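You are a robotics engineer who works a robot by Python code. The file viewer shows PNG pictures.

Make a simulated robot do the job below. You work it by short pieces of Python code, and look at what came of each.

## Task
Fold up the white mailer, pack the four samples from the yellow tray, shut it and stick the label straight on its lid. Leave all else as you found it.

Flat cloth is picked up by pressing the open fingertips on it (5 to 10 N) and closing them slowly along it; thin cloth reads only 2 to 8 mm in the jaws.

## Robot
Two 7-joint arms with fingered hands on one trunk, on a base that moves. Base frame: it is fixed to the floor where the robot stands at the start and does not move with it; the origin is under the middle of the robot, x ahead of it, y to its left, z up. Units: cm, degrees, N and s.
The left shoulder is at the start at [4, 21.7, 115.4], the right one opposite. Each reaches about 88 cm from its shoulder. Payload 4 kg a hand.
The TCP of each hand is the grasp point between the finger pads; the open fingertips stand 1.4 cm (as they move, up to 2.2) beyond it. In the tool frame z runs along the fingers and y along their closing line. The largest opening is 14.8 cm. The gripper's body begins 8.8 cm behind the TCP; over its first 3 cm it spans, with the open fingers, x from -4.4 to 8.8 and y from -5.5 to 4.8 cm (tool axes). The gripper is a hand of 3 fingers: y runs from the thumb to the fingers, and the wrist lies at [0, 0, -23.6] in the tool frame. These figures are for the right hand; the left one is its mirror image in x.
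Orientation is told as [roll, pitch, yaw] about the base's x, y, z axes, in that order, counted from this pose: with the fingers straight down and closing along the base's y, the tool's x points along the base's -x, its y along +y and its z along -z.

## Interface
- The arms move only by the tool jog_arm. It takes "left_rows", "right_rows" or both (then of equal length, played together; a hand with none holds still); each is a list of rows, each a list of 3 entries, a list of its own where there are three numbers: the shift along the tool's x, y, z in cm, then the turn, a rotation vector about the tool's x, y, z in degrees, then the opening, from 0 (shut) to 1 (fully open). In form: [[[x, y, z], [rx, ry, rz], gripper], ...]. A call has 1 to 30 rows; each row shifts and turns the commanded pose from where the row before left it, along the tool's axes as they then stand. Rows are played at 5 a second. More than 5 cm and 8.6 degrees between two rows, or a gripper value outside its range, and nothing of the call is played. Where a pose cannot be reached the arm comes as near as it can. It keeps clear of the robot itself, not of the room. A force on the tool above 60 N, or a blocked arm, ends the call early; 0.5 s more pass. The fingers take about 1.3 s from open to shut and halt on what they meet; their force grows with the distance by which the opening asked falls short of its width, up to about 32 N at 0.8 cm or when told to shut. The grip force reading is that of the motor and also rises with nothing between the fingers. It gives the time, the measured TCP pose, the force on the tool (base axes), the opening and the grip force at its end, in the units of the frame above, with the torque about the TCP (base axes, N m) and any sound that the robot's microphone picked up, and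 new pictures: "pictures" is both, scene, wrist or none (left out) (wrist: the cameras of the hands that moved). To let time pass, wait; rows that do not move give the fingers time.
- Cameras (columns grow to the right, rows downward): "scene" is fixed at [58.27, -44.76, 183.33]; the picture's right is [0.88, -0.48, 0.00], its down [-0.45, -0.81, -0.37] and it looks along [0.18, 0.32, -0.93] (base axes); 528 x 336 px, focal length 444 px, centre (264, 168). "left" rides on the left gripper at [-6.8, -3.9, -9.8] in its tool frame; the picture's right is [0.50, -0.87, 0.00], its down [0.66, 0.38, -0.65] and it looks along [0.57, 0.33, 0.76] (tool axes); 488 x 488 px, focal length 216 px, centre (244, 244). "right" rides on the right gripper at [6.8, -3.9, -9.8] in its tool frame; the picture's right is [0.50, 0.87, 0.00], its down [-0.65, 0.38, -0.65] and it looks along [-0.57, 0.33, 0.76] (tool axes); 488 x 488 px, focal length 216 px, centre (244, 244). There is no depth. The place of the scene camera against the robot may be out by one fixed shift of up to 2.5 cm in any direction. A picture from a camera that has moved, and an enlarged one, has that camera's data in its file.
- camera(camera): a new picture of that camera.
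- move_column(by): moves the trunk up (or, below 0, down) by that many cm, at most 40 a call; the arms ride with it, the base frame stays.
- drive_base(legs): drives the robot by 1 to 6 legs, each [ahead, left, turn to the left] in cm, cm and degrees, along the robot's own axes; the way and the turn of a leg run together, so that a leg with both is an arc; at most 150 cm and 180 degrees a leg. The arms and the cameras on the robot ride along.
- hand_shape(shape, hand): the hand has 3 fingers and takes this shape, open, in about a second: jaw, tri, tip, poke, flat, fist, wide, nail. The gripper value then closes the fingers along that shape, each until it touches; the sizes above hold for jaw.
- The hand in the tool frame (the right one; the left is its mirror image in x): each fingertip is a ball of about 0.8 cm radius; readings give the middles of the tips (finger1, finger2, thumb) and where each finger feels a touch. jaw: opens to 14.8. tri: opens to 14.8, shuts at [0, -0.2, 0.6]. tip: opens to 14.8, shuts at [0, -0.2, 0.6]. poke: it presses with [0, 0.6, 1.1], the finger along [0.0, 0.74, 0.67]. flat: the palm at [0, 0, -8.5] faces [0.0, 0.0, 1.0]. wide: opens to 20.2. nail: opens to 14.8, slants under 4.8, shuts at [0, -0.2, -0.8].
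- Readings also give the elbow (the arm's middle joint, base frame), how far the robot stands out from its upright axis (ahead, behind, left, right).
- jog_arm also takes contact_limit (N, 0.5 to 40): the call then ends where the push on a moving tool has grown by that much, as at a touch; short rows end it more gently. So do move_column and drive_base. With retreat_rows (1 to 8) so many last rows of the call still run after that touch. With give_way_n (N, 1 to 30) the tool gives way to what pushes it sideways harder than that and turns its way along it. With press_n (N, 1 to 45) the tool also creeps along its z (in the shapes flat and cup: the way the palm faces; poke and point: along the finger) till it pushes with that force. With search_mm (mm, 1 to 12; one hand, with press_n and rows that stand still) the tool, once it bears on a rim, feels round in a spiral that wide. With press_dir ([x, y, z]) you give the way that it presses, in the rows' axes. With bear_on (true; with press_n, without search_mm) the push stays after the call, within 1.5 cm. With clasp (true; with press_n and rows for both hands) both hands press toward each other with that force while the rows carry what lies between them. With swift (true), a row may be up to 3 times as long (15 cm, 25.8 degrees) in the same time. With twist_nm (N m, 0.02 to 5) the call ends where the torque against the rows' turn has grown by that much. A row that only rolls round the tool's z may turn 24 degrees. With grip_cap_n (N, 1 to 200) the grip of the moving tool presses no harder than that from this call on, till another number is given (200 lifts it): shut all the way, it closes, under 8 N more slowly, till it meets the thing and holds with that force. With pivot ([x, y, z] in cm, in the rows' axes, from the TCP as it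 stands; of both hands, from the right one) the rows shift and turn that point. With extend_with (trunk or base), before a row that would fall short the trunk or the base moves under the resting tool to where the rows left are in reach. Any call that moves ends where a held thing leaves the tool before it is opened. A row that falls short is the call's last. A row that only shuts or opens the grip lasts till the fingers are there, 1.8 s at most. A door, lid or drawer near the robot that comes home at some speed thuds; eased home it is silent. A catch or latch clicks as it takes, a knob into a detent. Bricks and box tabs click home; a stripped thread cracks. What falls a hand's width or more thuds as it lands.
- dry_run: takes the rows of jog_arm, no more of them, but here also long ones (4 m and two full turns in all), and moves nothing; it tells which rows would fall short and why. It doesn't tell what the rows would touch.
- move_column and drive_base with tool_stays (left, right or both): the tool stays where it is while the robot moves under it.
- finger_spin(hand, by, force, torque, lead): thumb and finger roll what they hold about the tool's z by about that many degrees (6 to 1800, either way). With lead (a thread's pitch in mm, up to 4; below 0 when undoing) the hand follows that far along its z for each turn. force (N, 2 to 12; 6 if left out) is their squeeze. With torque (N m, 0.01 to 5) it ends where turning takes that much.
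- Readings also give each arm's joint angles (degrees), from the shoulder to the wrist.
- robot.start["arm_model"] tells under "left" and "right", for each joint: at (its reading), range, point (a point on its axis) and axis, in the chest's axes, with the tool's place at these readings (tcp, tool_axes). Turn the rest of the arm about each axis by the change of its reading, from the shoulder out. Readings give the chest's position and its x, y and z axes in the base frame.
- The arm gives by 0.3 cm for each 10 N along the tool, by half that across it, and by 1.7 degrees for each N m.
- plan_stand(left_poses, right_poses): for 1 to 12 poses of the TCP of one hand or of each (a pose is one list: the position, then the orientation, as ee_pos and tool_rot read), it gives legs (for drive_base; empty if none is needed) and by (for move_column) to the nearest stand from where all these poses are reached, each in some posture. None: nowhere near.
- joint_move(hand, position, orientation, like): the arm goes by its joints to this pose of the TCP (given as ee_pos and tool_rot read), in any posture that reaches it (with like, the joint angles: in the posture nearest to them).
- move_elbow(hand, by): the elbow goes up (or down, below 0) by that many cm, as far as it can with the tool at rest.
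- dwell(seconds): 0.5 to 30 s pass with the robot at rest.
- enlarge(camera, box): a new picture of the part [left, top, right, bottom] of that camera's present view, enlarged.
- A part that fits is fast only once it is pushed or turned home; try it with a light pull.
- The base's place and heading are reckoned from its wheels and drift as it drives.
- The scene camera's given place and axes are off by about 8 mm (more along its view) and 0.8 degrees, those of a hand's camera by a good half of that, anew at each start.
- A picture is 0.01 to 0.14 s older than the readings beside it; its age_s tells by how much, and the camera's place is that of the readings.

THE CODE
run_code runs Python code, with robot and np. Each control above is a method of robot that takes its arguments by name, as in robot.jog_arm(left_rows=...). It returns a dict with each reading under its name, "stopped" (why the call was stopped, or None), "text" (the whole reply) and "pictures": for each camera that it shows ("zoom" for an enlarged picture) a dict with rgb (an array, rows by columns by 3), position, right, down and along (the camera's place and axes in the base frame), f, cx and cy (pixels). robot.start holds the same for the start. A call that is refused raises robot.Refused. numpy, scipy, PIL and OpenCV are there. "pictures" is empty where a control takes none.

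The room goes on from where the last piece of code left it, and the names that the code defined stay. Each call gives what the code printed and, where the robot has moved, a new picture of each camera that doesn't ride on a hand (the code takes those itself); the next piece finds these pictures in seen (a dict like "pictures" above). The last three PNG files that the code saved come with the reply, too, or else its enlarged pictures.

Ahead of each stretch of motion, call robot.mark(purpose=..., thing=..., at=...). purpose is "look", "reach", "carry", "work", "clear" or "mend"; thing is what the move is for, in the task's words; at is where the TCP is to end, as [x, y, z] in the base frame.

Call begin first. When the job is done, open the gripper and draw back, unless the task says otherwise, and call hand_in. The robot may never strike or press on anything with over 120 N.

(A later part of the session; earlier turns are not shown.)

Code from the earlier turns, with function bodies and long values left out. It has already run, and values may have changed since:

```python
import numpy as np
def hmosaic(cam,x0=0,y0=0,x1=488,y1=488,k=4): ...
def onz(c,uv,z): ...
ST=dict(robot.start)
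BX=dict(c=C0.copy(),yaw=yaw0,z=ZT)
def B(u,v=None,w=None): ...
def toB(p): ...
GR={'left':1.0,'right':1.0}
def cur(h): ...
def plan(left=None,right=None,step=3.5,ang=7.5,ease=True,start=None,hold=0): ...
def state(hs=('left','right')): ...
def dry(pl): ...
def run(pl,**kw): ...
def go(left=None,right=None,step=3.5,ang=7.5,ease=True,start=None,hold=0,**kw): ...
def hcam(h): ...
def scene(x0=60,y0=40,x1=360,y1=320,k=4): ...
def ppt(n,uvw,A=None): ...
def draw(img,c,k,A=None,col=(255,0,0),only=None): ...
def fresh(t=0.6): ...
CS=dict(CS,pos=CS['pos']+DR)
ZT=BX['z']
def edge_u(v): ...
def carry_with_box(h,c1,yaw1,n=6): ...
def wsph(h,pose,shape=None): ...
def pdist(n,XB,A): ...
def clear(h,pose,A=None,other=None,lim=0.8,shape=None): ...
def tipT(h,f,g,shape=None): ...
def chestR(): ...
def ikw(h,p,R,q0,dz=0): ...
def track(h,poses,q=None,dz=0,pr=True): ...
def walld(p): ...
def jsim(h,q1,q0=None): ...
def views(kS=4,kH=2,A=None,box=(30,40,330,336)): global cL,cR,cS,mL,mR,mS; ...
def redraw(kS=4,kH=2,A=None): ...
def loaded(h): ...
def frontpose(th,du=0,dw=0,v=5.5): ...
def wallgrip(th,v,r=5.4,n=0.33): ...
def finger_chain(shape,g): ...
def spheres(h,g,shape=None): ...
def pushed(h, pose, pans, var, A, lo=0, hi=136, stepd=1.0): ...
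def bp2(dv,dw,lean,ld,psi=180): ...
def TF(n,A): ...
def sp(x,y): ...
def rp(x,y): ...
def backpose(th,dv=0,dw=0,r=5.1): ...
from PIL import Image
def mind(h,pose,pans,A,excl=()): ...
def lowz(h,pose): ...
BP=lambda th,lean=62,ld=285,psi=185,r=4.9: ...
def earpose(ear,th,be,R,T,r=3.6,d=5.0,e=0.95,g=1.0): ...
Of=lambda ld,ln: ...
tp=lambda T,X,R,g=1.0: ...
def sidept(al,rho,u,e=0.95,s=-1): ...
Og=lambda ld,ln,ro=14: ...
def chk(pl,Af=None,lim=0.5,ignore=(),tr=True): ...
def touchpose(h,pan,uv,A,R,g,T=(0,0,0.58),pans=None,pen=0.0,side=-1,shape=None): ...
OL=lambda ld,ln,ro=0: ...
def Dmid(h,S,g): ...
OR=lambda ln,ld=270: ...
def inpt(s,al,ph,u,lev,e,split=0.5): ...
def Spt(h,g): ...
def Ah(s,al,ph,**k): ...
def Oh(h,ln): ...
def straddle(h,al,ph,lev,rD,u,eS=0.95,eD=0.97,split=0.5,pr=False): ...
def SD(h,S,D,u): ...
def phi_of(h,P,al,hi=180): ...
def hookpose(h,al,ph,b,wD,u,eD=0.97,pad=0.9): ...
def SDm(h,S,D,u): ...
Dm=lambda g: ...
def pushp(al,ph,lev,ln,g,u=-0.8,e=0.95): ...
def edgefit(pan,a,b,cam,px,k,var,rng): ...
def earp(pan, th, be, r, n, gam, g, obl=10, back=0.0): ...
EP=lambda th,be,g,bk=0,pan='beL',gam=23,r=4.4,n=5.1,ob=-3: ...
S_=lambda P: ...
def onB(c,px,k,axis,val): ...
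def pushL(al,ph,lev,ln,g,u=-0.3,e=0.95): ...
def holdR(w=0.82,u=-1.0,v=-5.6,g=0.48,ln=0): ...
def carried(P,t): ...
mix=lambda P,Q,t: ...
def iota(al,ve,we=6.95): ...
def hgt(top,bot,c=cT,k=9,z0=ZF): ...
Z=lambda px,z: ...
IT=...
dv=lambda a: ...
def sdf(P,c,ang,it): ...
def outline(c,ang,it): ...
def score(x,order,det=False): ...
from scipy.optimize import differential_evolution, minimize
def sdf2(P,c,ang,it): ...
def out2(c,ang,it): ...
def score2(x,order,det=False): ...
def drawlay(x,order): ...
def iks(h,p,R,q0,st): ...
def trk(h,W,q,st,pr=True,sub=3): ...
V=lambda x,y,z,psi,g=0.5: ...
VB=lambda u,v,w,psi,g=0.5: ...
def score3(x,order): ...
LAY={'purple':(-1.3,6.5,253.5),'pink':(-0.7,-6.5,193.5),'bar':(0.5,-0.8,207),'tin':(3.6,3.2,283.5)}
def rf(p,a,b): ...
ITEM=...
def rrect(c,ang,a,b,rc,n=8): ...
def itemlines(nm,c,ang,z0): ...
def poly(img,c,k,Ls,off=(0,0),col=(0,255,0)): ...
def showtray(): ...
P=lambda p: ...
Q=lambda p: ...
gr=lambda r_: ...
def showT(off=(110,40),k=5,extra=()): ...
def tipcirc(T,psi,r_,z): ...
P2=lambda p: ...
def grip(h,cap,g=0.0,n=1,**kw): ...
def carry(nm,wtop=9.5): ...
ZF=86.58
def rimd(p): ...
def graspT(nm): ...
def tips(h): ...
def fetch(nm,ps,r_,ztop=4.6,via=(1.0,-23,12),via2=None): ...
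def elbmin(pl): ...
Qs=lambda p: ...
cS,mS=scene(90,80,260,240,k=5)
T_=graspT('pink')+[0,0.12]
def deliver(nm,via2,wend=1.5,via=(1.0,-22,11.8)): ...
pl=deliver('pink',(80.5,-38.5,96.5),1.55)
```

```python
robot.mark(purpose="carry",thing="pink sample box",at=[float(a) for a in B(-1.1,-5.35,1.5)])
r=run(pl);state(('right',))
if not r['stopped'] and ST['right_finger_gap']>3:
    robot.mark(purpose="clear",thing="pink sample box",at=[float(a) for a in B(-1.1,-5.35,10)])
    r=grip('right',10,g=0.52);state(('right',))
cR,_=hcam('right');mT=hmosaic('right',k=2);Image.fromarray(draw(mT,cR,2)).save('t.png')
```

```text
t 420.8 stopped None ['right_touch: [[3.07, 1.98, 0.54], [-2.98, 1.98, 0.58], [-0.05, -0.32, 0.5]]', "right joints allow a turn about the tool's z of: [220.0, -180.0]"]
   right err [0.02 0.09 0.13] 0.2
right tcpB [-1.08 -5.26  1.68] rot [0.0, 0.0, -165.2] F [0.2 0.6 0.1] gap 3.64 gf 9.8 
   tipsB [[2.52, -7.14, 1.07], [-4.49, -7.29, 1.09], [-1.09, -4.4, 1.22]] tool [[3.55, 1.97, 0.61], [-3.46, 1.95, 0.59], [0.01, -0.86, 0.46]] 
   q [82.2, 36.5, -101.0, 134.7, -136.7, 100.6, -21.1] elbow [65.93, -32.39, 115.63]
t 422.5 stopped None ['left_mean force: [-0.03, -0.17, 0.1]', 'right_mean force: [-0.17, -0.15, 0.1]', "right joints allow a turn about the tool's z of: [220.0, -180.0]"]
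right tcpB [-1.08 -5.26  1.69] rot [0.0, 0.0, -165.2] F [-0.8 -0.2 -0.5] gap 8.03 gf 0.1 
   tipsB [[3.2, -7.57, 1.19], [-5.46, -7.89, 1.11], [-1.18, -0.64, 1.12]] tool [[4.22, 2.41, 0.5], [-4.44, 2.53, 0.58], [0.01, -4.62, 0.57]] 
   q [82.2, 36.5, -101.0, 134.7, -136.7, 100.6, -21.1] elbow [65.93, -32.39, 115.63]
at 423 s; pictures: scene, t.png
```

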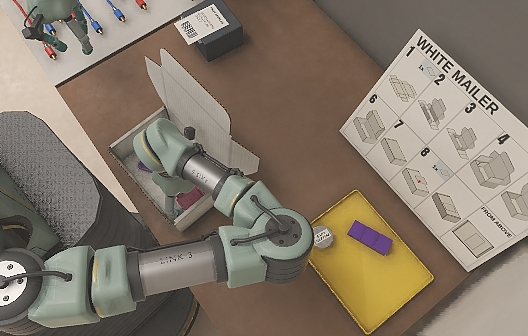

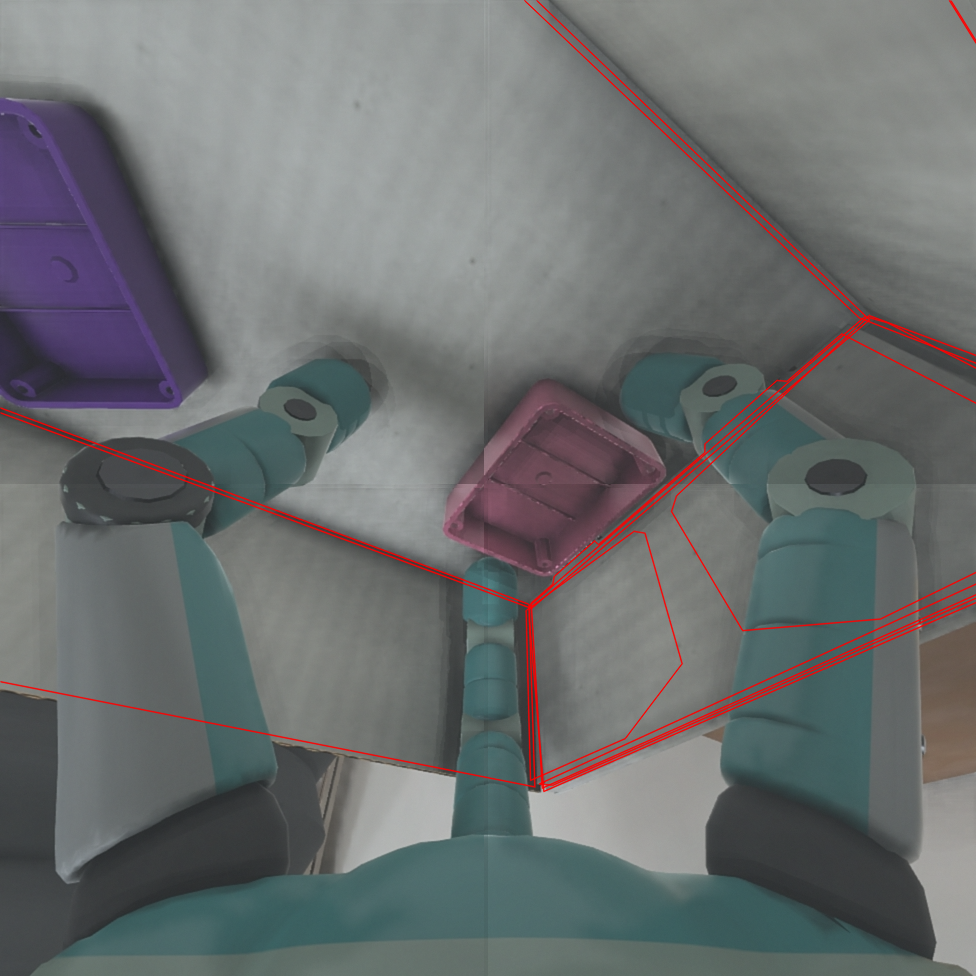

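```python
zb=BX['z']
print('pink holes',[toB(onz(cR,np.array(p)/2,zb+1.5))[:2].round(2) for p in[(550,407),(653,470),(546,564),(457,527)]])
print('purple holes',[toB(onz(cR,np.array(p)/2,zb+1.5))[:2].round(2) for p in[(33,130),(169,391),(22,389)]])
c5=dict(CS,cx=CS['cx']-90,cy=CS['cy']-80)
print('purple scene',[toB(onz(c5,np.array(p)/5,zb+1.5))[:2].round(2) for p in[(291,334),(366,353),(323,454),(248,432)]])
pl=fetch('bar',149,3.7,via=(1.0,-22,12),via2=(83,-32,96.5));ok=dry(pl);chk(pl,lim=1.0);print(min(elbmin(pl)))
```

```text
pink holes [array([ 1.81, -5.46]), array([ 1.7 , -9.29]), array([-3.37, -9.16]), array([-3.38, -5.54])]
purple holes [array([1.5, 5.7]), array([-2.87,  3.07]), array([-4.75,  6.24])]
purple scene [array([-0.15,  8.87]), array([1.84, 5.73]), array([-2.7 ,  3.04]), array([-4.58,  6.23])]
rows 18 | every row is in reach
{'right': array([  88,   53,  -98,   54, -115,   97,  -73])}
10.2
at 423 s; pictures: scene
```

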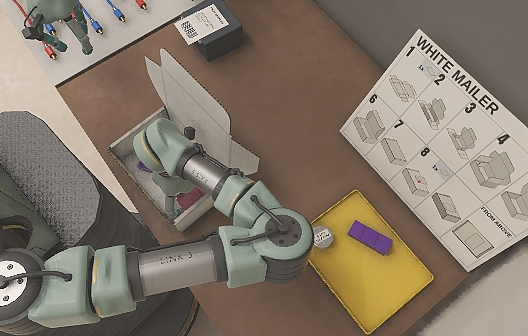

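```python
PLACED={'purple':(np.array([-1.6,5.97]),30.5),'pink':(np.array([-0.8,-7.36]),90)}
robot.mark(purpose="reach",thing="stepped bar sample",at=[*map(float,graspT('bar')),ZF+1.4])
r=run(pl);state(('right',))
cR,_=hcam('right');mT=hmosaic('right',110,40,400,300,k=5);showT(extra=tipcirc(graspT('bar'),149,3.7,ZF+0.9))
```

```text
t 426.8 stopped None ["right joints allow a turn about the tool's z of: [260.0, -100.0]"]
   right err [ 0.09 -0.25 -0.11] 0.4
right tcpB [ 22.81 -43.3    4.73] rot [0.2, -0.3, 148.9] F [ 0.5 -0.4 -0.1] gap 5.99 gf 0.0 
   tipsB [[23.78, -47.01, 4.15], [19.17, -42.28, 4.12], [25.38, -40.6, 4.1]] tool [[3.3, 1.96, 0.57], [-3.3, 1.83, 0.64], [-0.06, -3.73, 0.62]] 
   q [87.0, 53.0, -96.9, 53.1, -115.7, 97.8, -73.9] elbow [61.54, -42.02, 118.9]
at 427 s; pictures: scene, t.png
```

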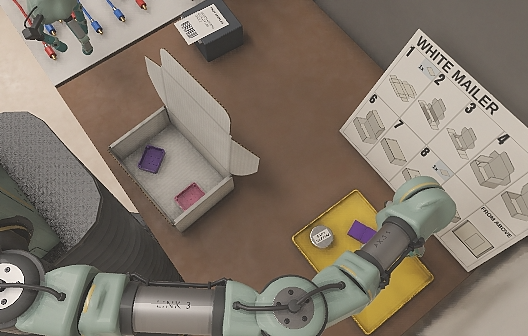

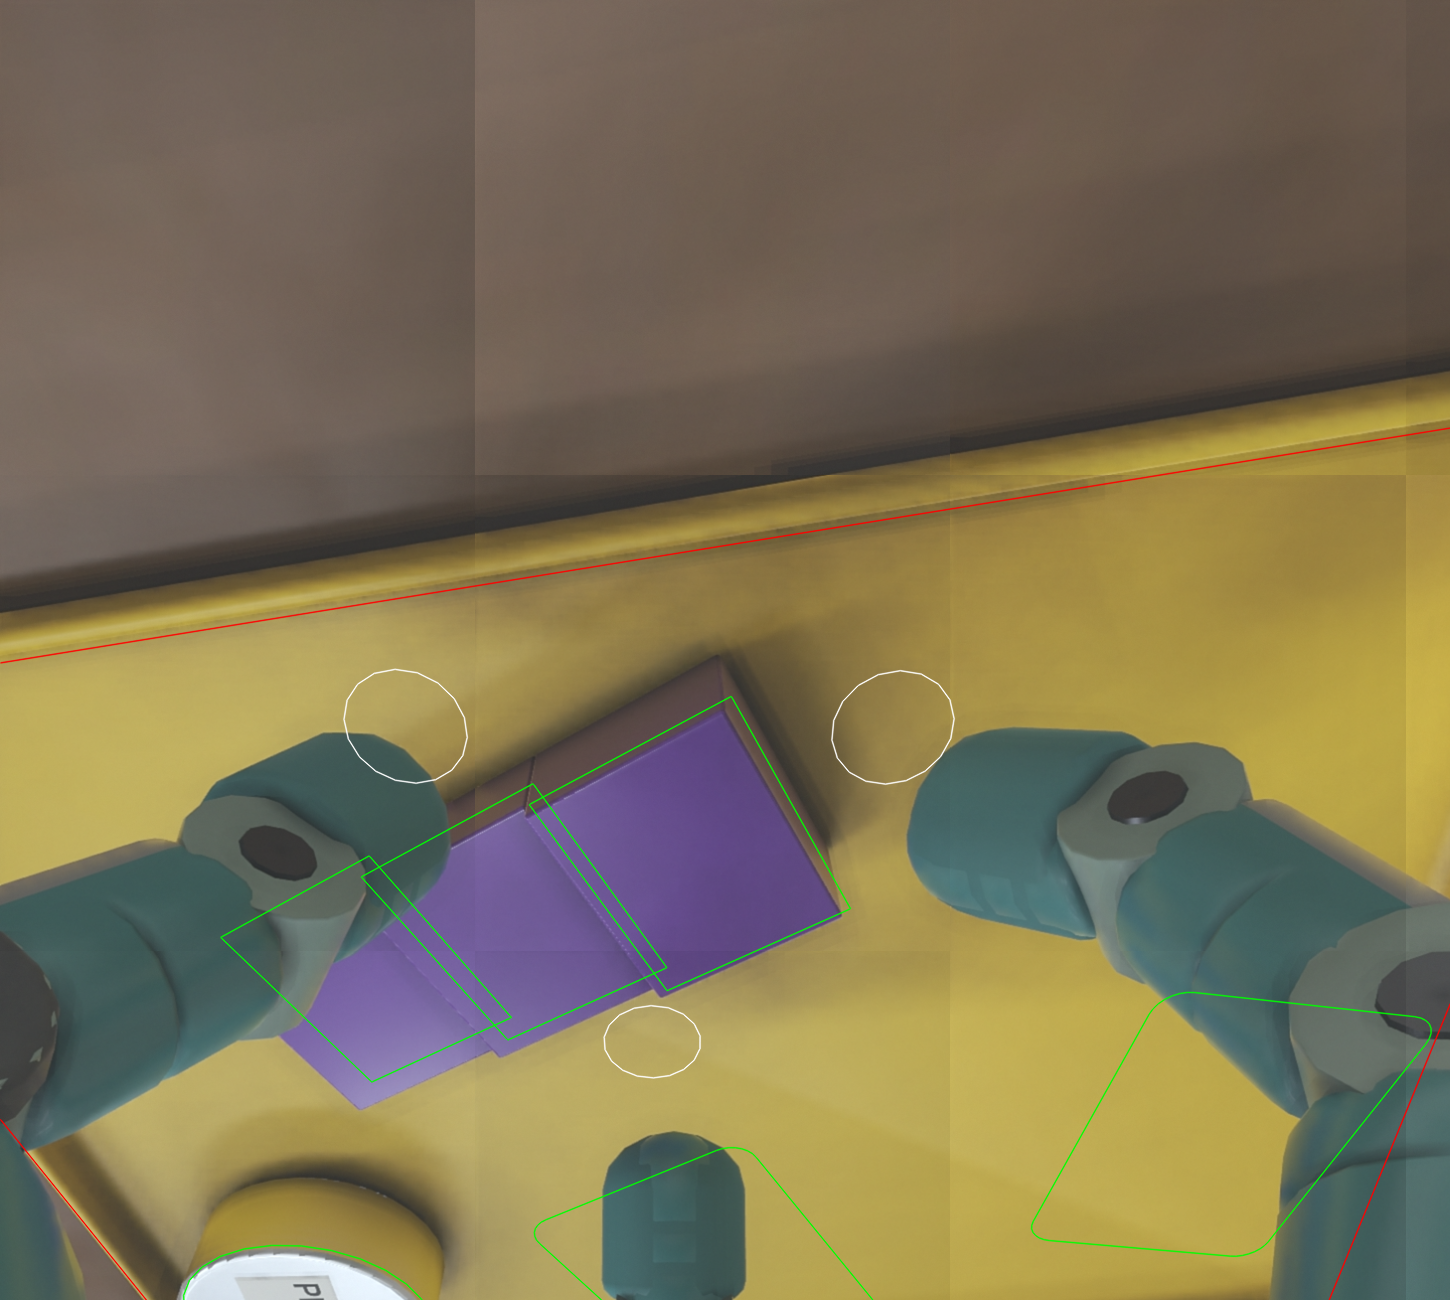

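```python
f1_=onz(cR,P2((718,657)),ZF);print(f1_,[onz(cR,P2((722,712)),ZF+h_).round(2) for h_ in(1.7,1.9)],[onz(cR,P2((842,915)),ZF+h_).round(2) for h_ in(1.7,1.9)])
a_=onz(cR,P2((722,712)),ZF+1.8)[:2];b_=onz(cR,P2((842,915)),ZF+1.8)[:2];cb=(a_+b_)/2-dv(299)*4.45;print(cb,ITEM['bar']['c'],np.linalg.norm(a_-b_),np.degrees(np.arctan2(*(a_-b_)[::-1]))+270)
ITEM['bar']['c']=cb;T_=graspT('bar')
r=go(right=[V(T_[0],T_[1],88.05,149,GR['right'])],step=0.9,ease=False,contact_limit=5)
state(('right',));print(ST['right_ee_pos'])
if ST['right_ee_pos'][2]<88.35:
    r=grip('right',12);state(('right',))
cR,_=hcam('right');mT=hmosaic('right',110,40,400,330,k=4);showT(k=4)
```

```text
[ 91.64116821 -38.46468938  86.58      ] [array([ 91.64, -38.45,  88.28]), array([ 91.73, -38.44,  88.48])] [array([ 88.59, -40.19,  88.28]), array([ 88.73, -40.16,  88.48])]
[ 88.01680417 -35.41821095] [ 88.11 -35.54] 3.488239604615582 299.73619741559764
rows 4 | every row is in reach
t 428.9 stopped None ['right_touch: [-, [-3.51, 1.62, 1.49], -]', "right joints allow a turn about the tool's z of: [250.0, -100.0]"]
   right err [ 0.18  0.04 -0.16] 0.5
right tcpB [ 22.83 -42.87   1.55] rot [0.2, 0.4, 148.9] F [ 0.1 -0.3  0. ] gap 6.0 gf 0.0 
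   tipsB [[23.81, -46.58, 1.01], [19.2, -41.86, 0.9], [25.41, -40.17, 0.92]] tool [[3.3, 1.96, 0.57], [-3.3, 1.83, 0.64], [-0.06, -3.73, 0.62]] 
   q [83.0, 52.8, -95.7, 53.9, -115.2, 93.4, -70.8] elbow [61.59, -41.64, 117.0]
[89.27, -37.31, 87.89]
t 431.0 stopped None ['left_mean force: [-0.01, 0.09, -0.07]', 'right_mean force: [-0.06, 0.0, 0.13]', 'right_touch: [[1.79, 1.05, 0.47], [-2.16, 1.0, 0.64], [-0.31, -2.1, 0.6]]', "right joints allow a turn about the tool's z of: [250.0, -100.0]"]
right tcpB [ 22.82 -42.83   1.52] rot [0.2, 0.4, 148.9] F [ 0.6 -0.6 -0.9] gap 3.92 gf 8.9 
   tipsB [[23.52, -45.35, 1.13], [20.03, -42.09, 0.98], [24.67, -41.0, 0.94]] tool [[2.27, 1.3, 0.41], [-2.51, 1.43, 0.53], [0.03, -2.6, 0.58]] 
   q [83.0, 52.8, -95.6, 54.2, -115.2, 93.4, -70.5] elbow [61.46, -41.82, 117.28]
at 431 s; pictures: scene, t.png
```

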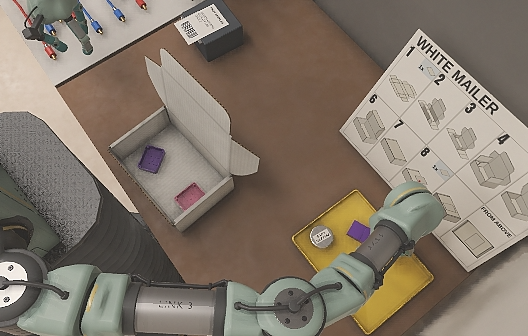

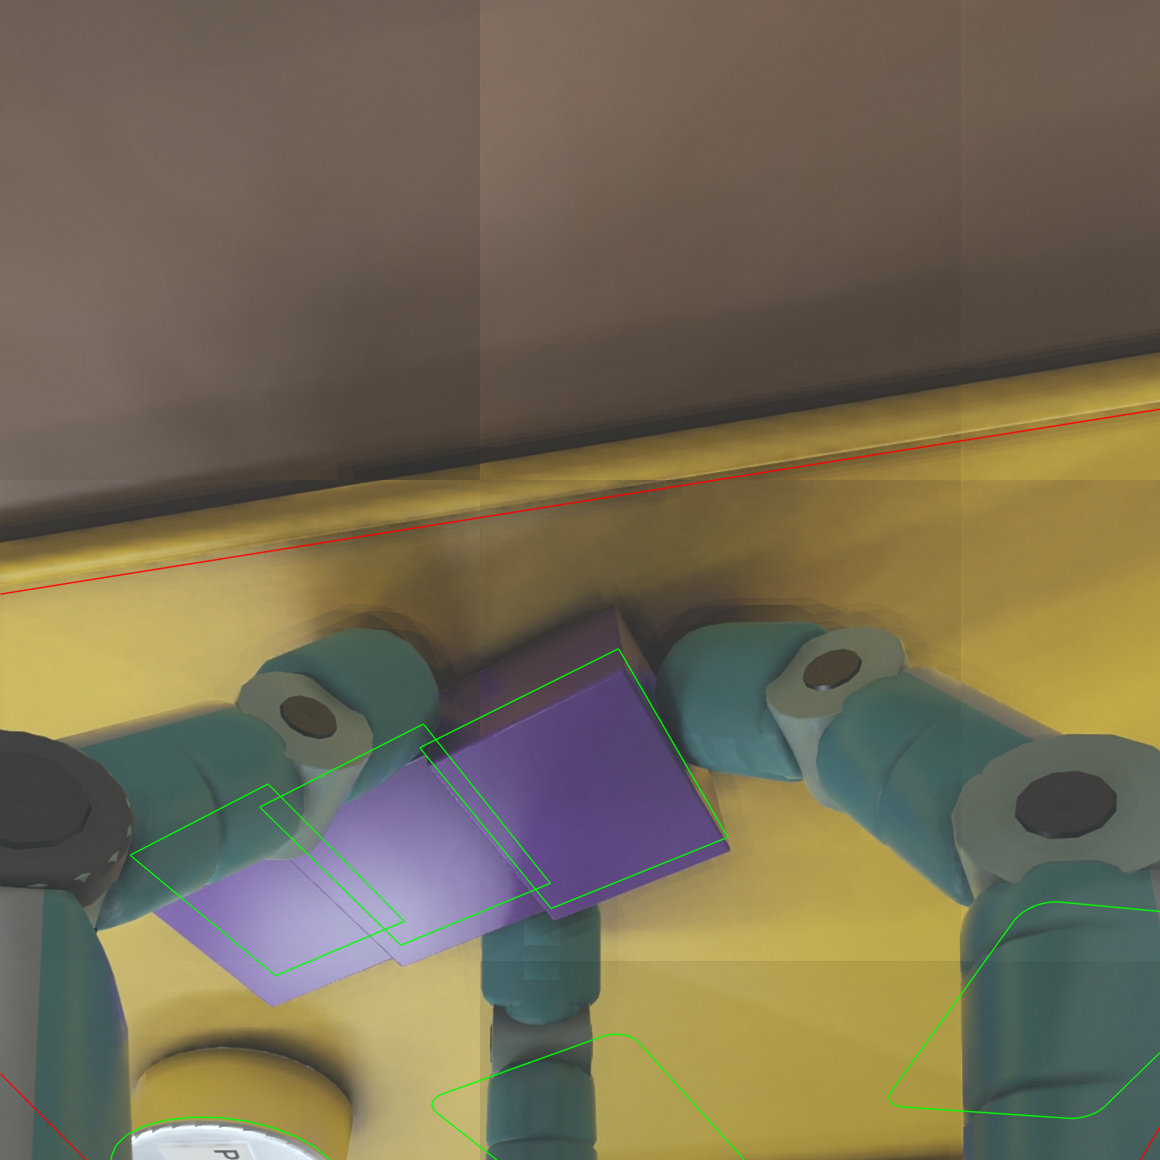

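```python
IT['bar']['off']=-2.35;IT['bar']['ro']=3.3;IT['tin']['ro']=3.55
IT['pink2']=dict(IT['pink']);
def score4(x,det=False):
    placed=[(c_,a_,IT[n_],out2(c_,a_,IT[n_])) for n_,(c_,a_) in PLACED.items()];m_=[]
    for i,nm in enumerate([n_ for n_ in('bar','tin') if n_ not in PLACED]):
        it=IT[nm];T_=x[3*i:3*i+2];dpsi=x[3*i+2];psi_=it['psi']+dpsi-13.5;sf=it['sf']+dpsi-13.5
        F_=np.array([dv(sf+k*120) for k in range(3)]);g=(it['ro']-0.65)/7.6;rb=np.interp(g,[0,.45,1],[4.2,5.8,6.5])
        K=T_+F_*rb;tp_=T_+F_*it['ro'];c_=T_+dv(sf)*it['off'];ol=out2(c_,sf,it);cam=T_+dv(210+psi_)*8.4
        mm=[7.95-np.abs(K[:,0]).max()-1.1,10.8-np.abs(K[:,1]).max()-1.1,9.3-cam[0]-1.9,7.6+ol[:,0].min()-it['rc']-0.9,10.9-np.abs(ol[:,1]).max()-it['rc']-0.7]
        for c2_,a2,it2,ol2 in placed: mm+=[sdf2(tp_,c2_,a2,it2).min()-0.85,sdf2(ol,c2_,a2,it2).min()-it['rc'],sdf2(ol2,c_,sf,it).min()-it2['rc']]
        m_.append(min(mm));placed.append((c_,sf,it,ol))
    if det:return m_,placed
    return -min(m_)-0.05*sum(m_)
r_=differential_evolution(score4,[(-2,3),(-4,2),(30,100),(1,4.5),(-7,7),(-30,55)],popsize=15,maxiter=150,seed=0,tol=0,polish=False);print(r_.x.round(2),np.round(score4(r_.x,True)[0],2))
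x_=r_.x;LAY['bar']=(x_[0],x_[1],149+x_[2]);LAY['tin']=(x_[3],x_[4],248+x_[5])
pl=deliver('bar',(83.5,-32,96.5),1.45);ok=dry(pl);chk(pl,lim=1.0);print(min(elbmin(pl)),LAY)
```

```text
[ 0.84 -1.44 58.36  3.57  2.7  35.5 ] [0.51 0.51]
rows 22 | every row is in reach
19 R [ 0.8 -1.4  5.2] cam~lid 0.8i
20 R [ 0.8 -1.4  2.7] cam~lid 0.3i
21 R [ 0.8 -1.4  1.4] f12~base -0.0i, cam~lid 0.1i, f12~table 0.2
{'right': array([  83,   30, -100,  128, -135,  100,  -33])}
10.1 {'purple': (-1.3, 6.5, 253.5), 'pink': (-1.1, -5.35, 195), 'bar': (np.float64(0.8379065439293127), np.float64(-1.4378611452875973), np.float64(207.3612855218338)), 'tin': (np.float64(3.5659820794960835), np.float64(2.7025494912721904), np.float64(283.5001973607506))}
at 431 s; pictures: scene
```

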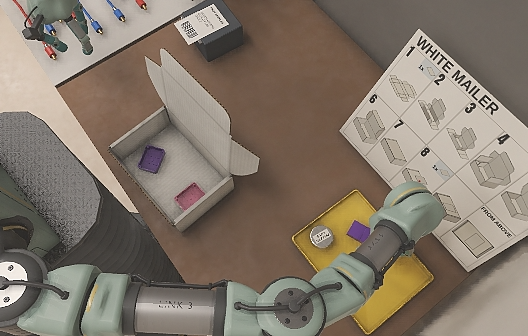

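```python
r_=differential_evolution(score4,[(-2,0.8),(-4,2),(64,100),(1,4.5),(-7,7),(-30,55)],popsize=15,maxiter=120,seed=0,tol=0,polish=False);print(r_.x.round(2),np.round(score4(r_.x,True)[0],2))
x_=r_.x;LAY['bar']=(x_[0],x_[1],149+x_[2]);LAY['tin']=(x_[3],x_[4],248+x_[5])
pl=deliver('bar',(83.5,-32,96.5),1.45);ok=dry(pl);chk(pl,lim=1.0)
assert min(score4(r_.x,True)[0])>0.35
robot.mark(purpose="carry",thing="stepped bar sample",at=[float(a) for a in B(x_[0],x_[1],1.45)])
r=run(pl);state(('right',))
if not r['stopped'] and ST['right_finger_gap']>3:
    robot.mark(purpose="clear",thing="stepped bar sample",at=[float(a) for a in B(x_[0],x_[1],10)])
    r=grip('right',10,g=0.35);state(('right',))
cR,_=hcam('right');mT=hmosaic('right',k=2);Image.fromarray(draw(mT,cR,2)).save('t.png')
```

```text
[ 0.73 -1.31 64.    3.65  2.87 35.59] [0.41 0.41]
rows 22 | every row is in reach
21 R [ 0.7 -1.3  1.4] f12~base -0.0i, cam~lid 0.8i, f12~table 0.2
{'right': array([  83,   29, -101,  128, -134,  100,  -38])}
t 436.7 stopped None ['right_touch: [[1.92, 0.99, 0.5], [-2.25, 0.91, 0.52], [-0.35, -2.1, 0.48]]', "right joints allow a turn about the tool's z of: [240.0, -160.0]"]
   right err [-0.1   0.11  0.26] 0.4
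right tcpB [ 0.62 -1.2   1.71] rot [-0.4, 0.1, -147.0] F [-0.5  0.2 -0.3] gap 3.97 gf 12.1 
   tipsB [[3.2, -1.66, 1.3], [-1.18, -3.36, 1.13], [-0.18, 1.29, 1.26]] tool [[2.27, 1.3, 0.41], [-2.42, 1.44, 0.57], [0.07, -2.61, 0.47]] 
   q [82.7, 29.7, -100.9, 129.0, -135.1, 99.3, -37.6] elbow [67.17, -28.29, 115.96]
t 437.9 stopped None ['left_mean force: [-0.13, -0.02, -0.2]', 'right_mean force: [0.37, 0.22, -0.38]', "right joints allow a turn about the tool's z of: [240.0, -160.0]"]
right tcpB [ 0.63 -1.21  1.73] rot [-0.4, 0.1, -147.0] F [ 1.1 -0.5  0.5] gap 5.16 gf 0.0 
   tipsB [[3.94, -1.77, 1.24], [-1.67, -3.78, 1.17], [-0.53, 1.9, 1.15]] tool [[2.93, 1.63, 0.49], [-3.03, 1.65, 0.55], [-0.05, -3.32, 0.61]] 
   q [82.7, 29.7, -100.9, 129.0, -135.1, 99.3, -37.7] elbow [67.17, -28.29, 115.96]
at 438 s; pictures: scene, t.png
```

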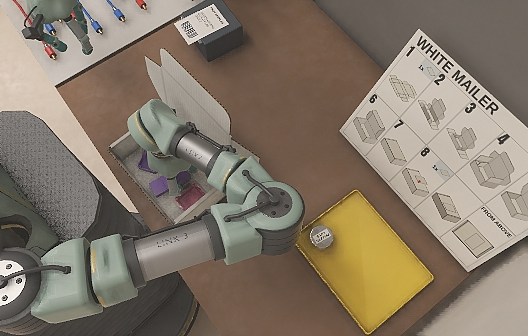

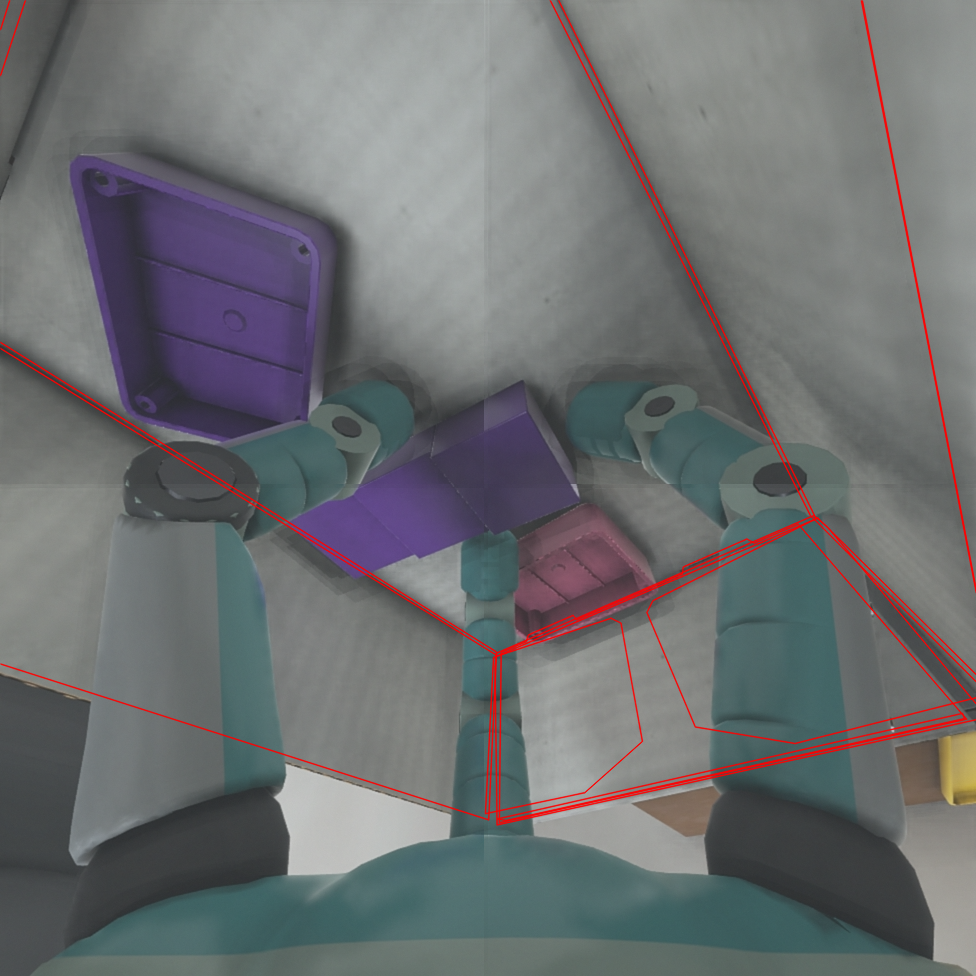

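```python
pl=fetch('tin',248,3.85,via=(1.0,-20,12),via2=(74,-27,96.5));ok=dry(pl);chk(pl,lim=0.7);print(min(elbmin(pl)))
robot.mark(purpose="reach",thing="tin of pellets",at=[*map(float,graspT('tin')),ZF+1.4])
if ok:r=run(pl);state(('right',))
cR,_=hcam('right');mT=hmosaic('right',110,40,400,300,k=4);showT(k=4,extra=tipcirc(graspT('tin'),248,3.85,ZF+0.9))
cS,mS=scene(90,80,260,240,k=5);Image.fromarray(mS).save('s.png')
```

```text
rows 16 | every row is in reach
{'right': array([  96,   64, -109,   94, -115,   90, -140])}
11.2
t 442.4 stopped None ["right joints allow a turn about the tool's z of: [340.0, -30.0]"]
   right err [-0.06 -0.06 -0.08] 0.3
right tcpB [ 14.32 -33.89   4.76] rot [0.3, -0.1, -112.1] F [ 0.2 -0.7 -0.5] gap 6.13 gf 0.2 
   tipsB [[17.89, -32.29, 4.14], [13.83, -37.75, 4.2], [11.14, -31.62, 4.1]] tool [[3.38, 1.97, 0.63], [-3.42, 1.85, 0.58], [0.0, -3.91, 0.64]] 
   q [95.2, 64.0, -108.3, 94.8, -116.1, 90.6, -139.3] elbow [57.23, -47.5, 121.61]
at 442 s; pictures: scene, t.png, s.png
```

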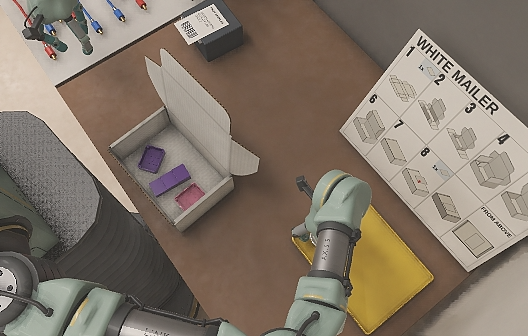

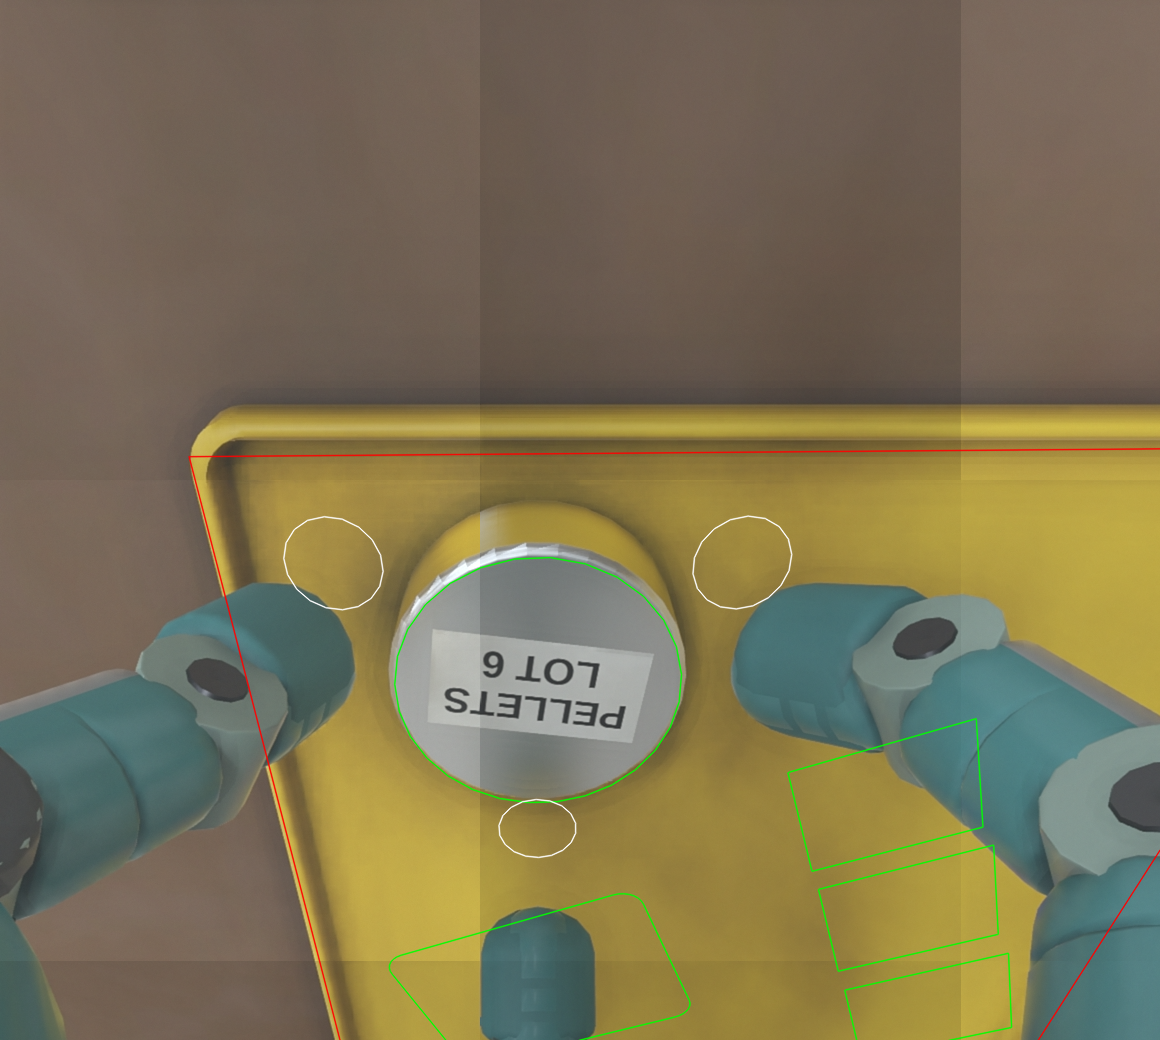

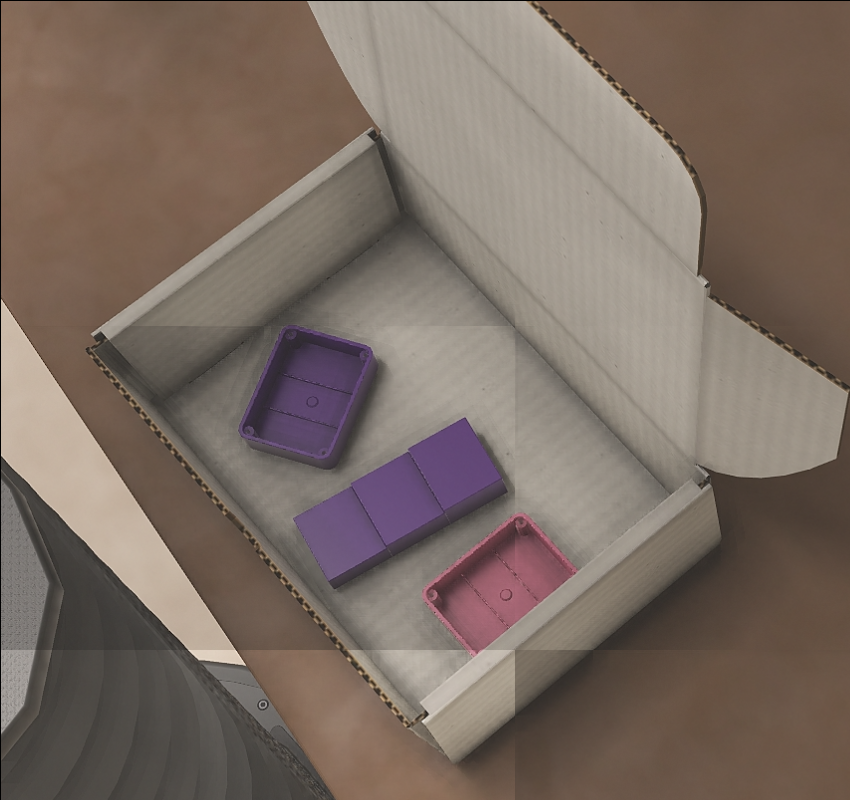

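```python
T_=graspT('tin')+[0,0.05]
r=go(right=[V(T_[0],T_[1],88.05,248,GR['right'])],step=0.9,ease=False,contact_limit=5)
state(('right',));print(ST['right_ee_pos'])
if ST['right_ee_pos'][2]<88.35:
    r=grip('right',12);state(('right',))
cs=[toB(onz(cS,np.array(p)/5,zb+h_))[:2] for p,h_ in[((465,418),1.8),((502,478),1.8),((329,578),1.1),((293,518),1.1)]];print(np.round(cs,2))
cb=np.mean(cs,0);d_=(cs[0]+cs[1]-cs[2]-cs[3]);PLACED['bar']=(cb-[0.1,0],np.degrees(np.arctan2(d_[1],d_[0])));print(PLACED)
r_=differential_evolution(score4,[(1,4.5),(-7,7),(-30,55)],popsize=20,maxiter=80,seed=0,tol=0,polish=False);print(r_.x.round(2),np.round(score4(r_.x,True)[0],2))
x_=r_.x;LAY['tin']=(x_[0],x_[1],248+x_[2])
pl=deliver('tin',(73.5,-27,96.5),1.45,via=(1.5,-20,11.8));ok=dry(pl);chk(pl,lim=1.0);print(min(elbmin(pl)),clear('right',VB(x_[0],x_[1],1.5,248+x_[2],0.385),lim=1))
```

```text
rows 4 | every row is in reach
t 444.1 stopped None ["right joints allow a turn about the tool's z of: [340.0, -30.0]"]
   right err [-0.21 -0.    0.17] 0.3
right tcpB [ 14.18 -33.78   1.88] rot [-0.3, 0.0, -111.9] F [ 0.4 -0.2  0.1] gap 6.13 gf 0.1 
   tipsB [[17.74, -32.17, 1.24], [13.7, -37.64, 1.29], [10.99, -31.52, 1.27]] tool [[3.38, 1.97, 0.63], [-3.42, 1.85, 0.58], [0.0, -3.91, 0.64]] 
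   q [91.2, 63.3, -108.1, 93.5, -115.8, 86.6, -138.2] elbow [57.73, -47.09, 120.11]
[78.74, -30.49, 88.22]
t 445.4 stopped None ['left_mean force: [0.04, -0.04, -0.13]', 'right_mean force: [0.06, 0.15, 0.2]', 'right_touch: [[2.34, 1.45, 0.51], [-2.21, 1.22, 0.58], [0.09, -2.27, 0.58]]', "right joints allow a turn about the tool's z of: [340.0, -30.0]"]
right tcpB [ 14.19 -33.79   1.87] rot [-0.2, 0.0, -111.9] F [-0.1 -0.2  0.7] gap 4.43 gf 11.7 
   tipsB [[17.19, -32.47, 1.4], [14.0, -36.73, 1.36], [11.87, -32.08, 1.26]] tool [[2.81, 1.69, 0.47], [-2.51, 1.55, 0.51], [0.05, -2.87, 0.62]] 
   q [91.1, 63.3, -108.1, 93.5, -115.8, 86.5, -138.1] elbow [57.73, -47.09, 120.11]
[[ 3.16 -0.07]
 [ 2.56 -3.51]
 [-6.1  -1.75]
 [-5.57  1.64]]
{'purple': (array([-1.6 ,  5.97]), 30.5), 'pink': (array([-0.8 , -7.36]), 90), 'bar': (array([-1.58609161, -0.92228873]), np.float64(-11.335740294453457))}
[ 3.62  2.8  35.5 ] [0.45]
rows 19 | every row is in reach
18 R [3.6 2.8 1.4] f12~base -0.0i, f12~table 0.2
{'right': array([  87,   22, -105,  119, -128,   92, -107])}
11.0 f12~base 0.0i, f20~back 0.5i, f20~lid 0.8i, f12~table 0.2
at 445 s; pictures: scene
```

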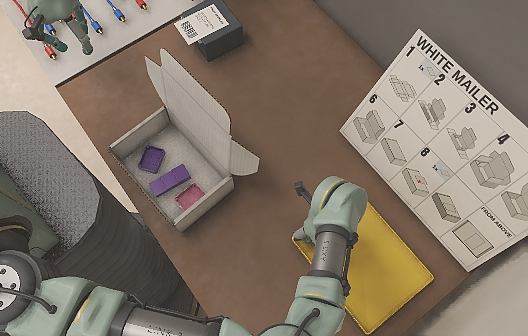

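```python
pl=deliver('tin',(73.5,-27,96.5),1.65,via=(1.5,-20,11.8))
robot.mark(purpose="carry",thing="tin of pellets",at=[float(a) for a in B(x_[0],x_[1],1.65)])
r=run(pl);state(('right',))
cR,_=hcam('right');mT=hmosaic('right',k=2);Image.fromarray(draw(mT,cR,2)).save('t.png')
if not r['stopped'] and ST['right_finger_gap']>3 and toB(ST['right_ee_pos'])[2]<1.95:
    robot.mark(purpose="clear",thing="tin of pellets",at=[float(a) for a in B(x_[0],x_[1],10)])
    r=grip('right',10,g=0.385);state(('right',))
views(box=(30,20,360,316),kS=3)
```

```text
t 450.7 stopped None ['right_touch: [[2.34, 1.34, 0.53], [-1.94, 1.27, 0.52], [0.16, -2.22, 0.62]]', "right joints allow a turn about the tool's z of: [310.0, -80.0]"]
   right err [ 0.05 -0.19  0.13] 0.4
right tcpB [3.68 2.61 1.78] rot [0.4, -0.1, -76.4] F [-0.1 -0.1 -0.5] gap 4.45 gf 12.5 
   tipsB [[5.24, 5.44, 1.25], [5.23, 0.11, 1.29], [0.81, 2.66, 1.14]] tool [[2.82, 1.57, 0.54], [-2.51, 1.55, 0.51], [0.05, -2.87, 0.62]] 
   q [89.5, 21.9, -106.3, 119.9, -126.3, 90.8, -106.2] elbow [67.48, -23.26, 119.23]
t 451.9 stopped None ['left_mean force: [0.03, 0.13, -0.16]', 'right_mean force: [-0.02, 0.19, -0.03]', "right joints allow a turn about the tool's z of: [310.0, -80.0]"]
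right tcpB [3.69 2.6  1.8 ] rot [0.4, -0.1, -76.4] F [ 0.1 -0.1 -0.1] gap 5.68 gf 0.0 
   tipsB [[5.48, 5.82, 1.17], [5.51, -0.51, 1.27], [0.11, 2.58, 1.2]] tool [[3.22, 1.79, 0.64], [-3.11, 1.81, 0.55], [-0.01, -3.59, 0.58]] 
   q [89.5, 21.9, -106.3, 119.9, -126.3, 90.8, -106.3] elbow [67.48, -23.26, 119.23]
at 452 s; pictures: scene, t.png, s.png, h.png
```

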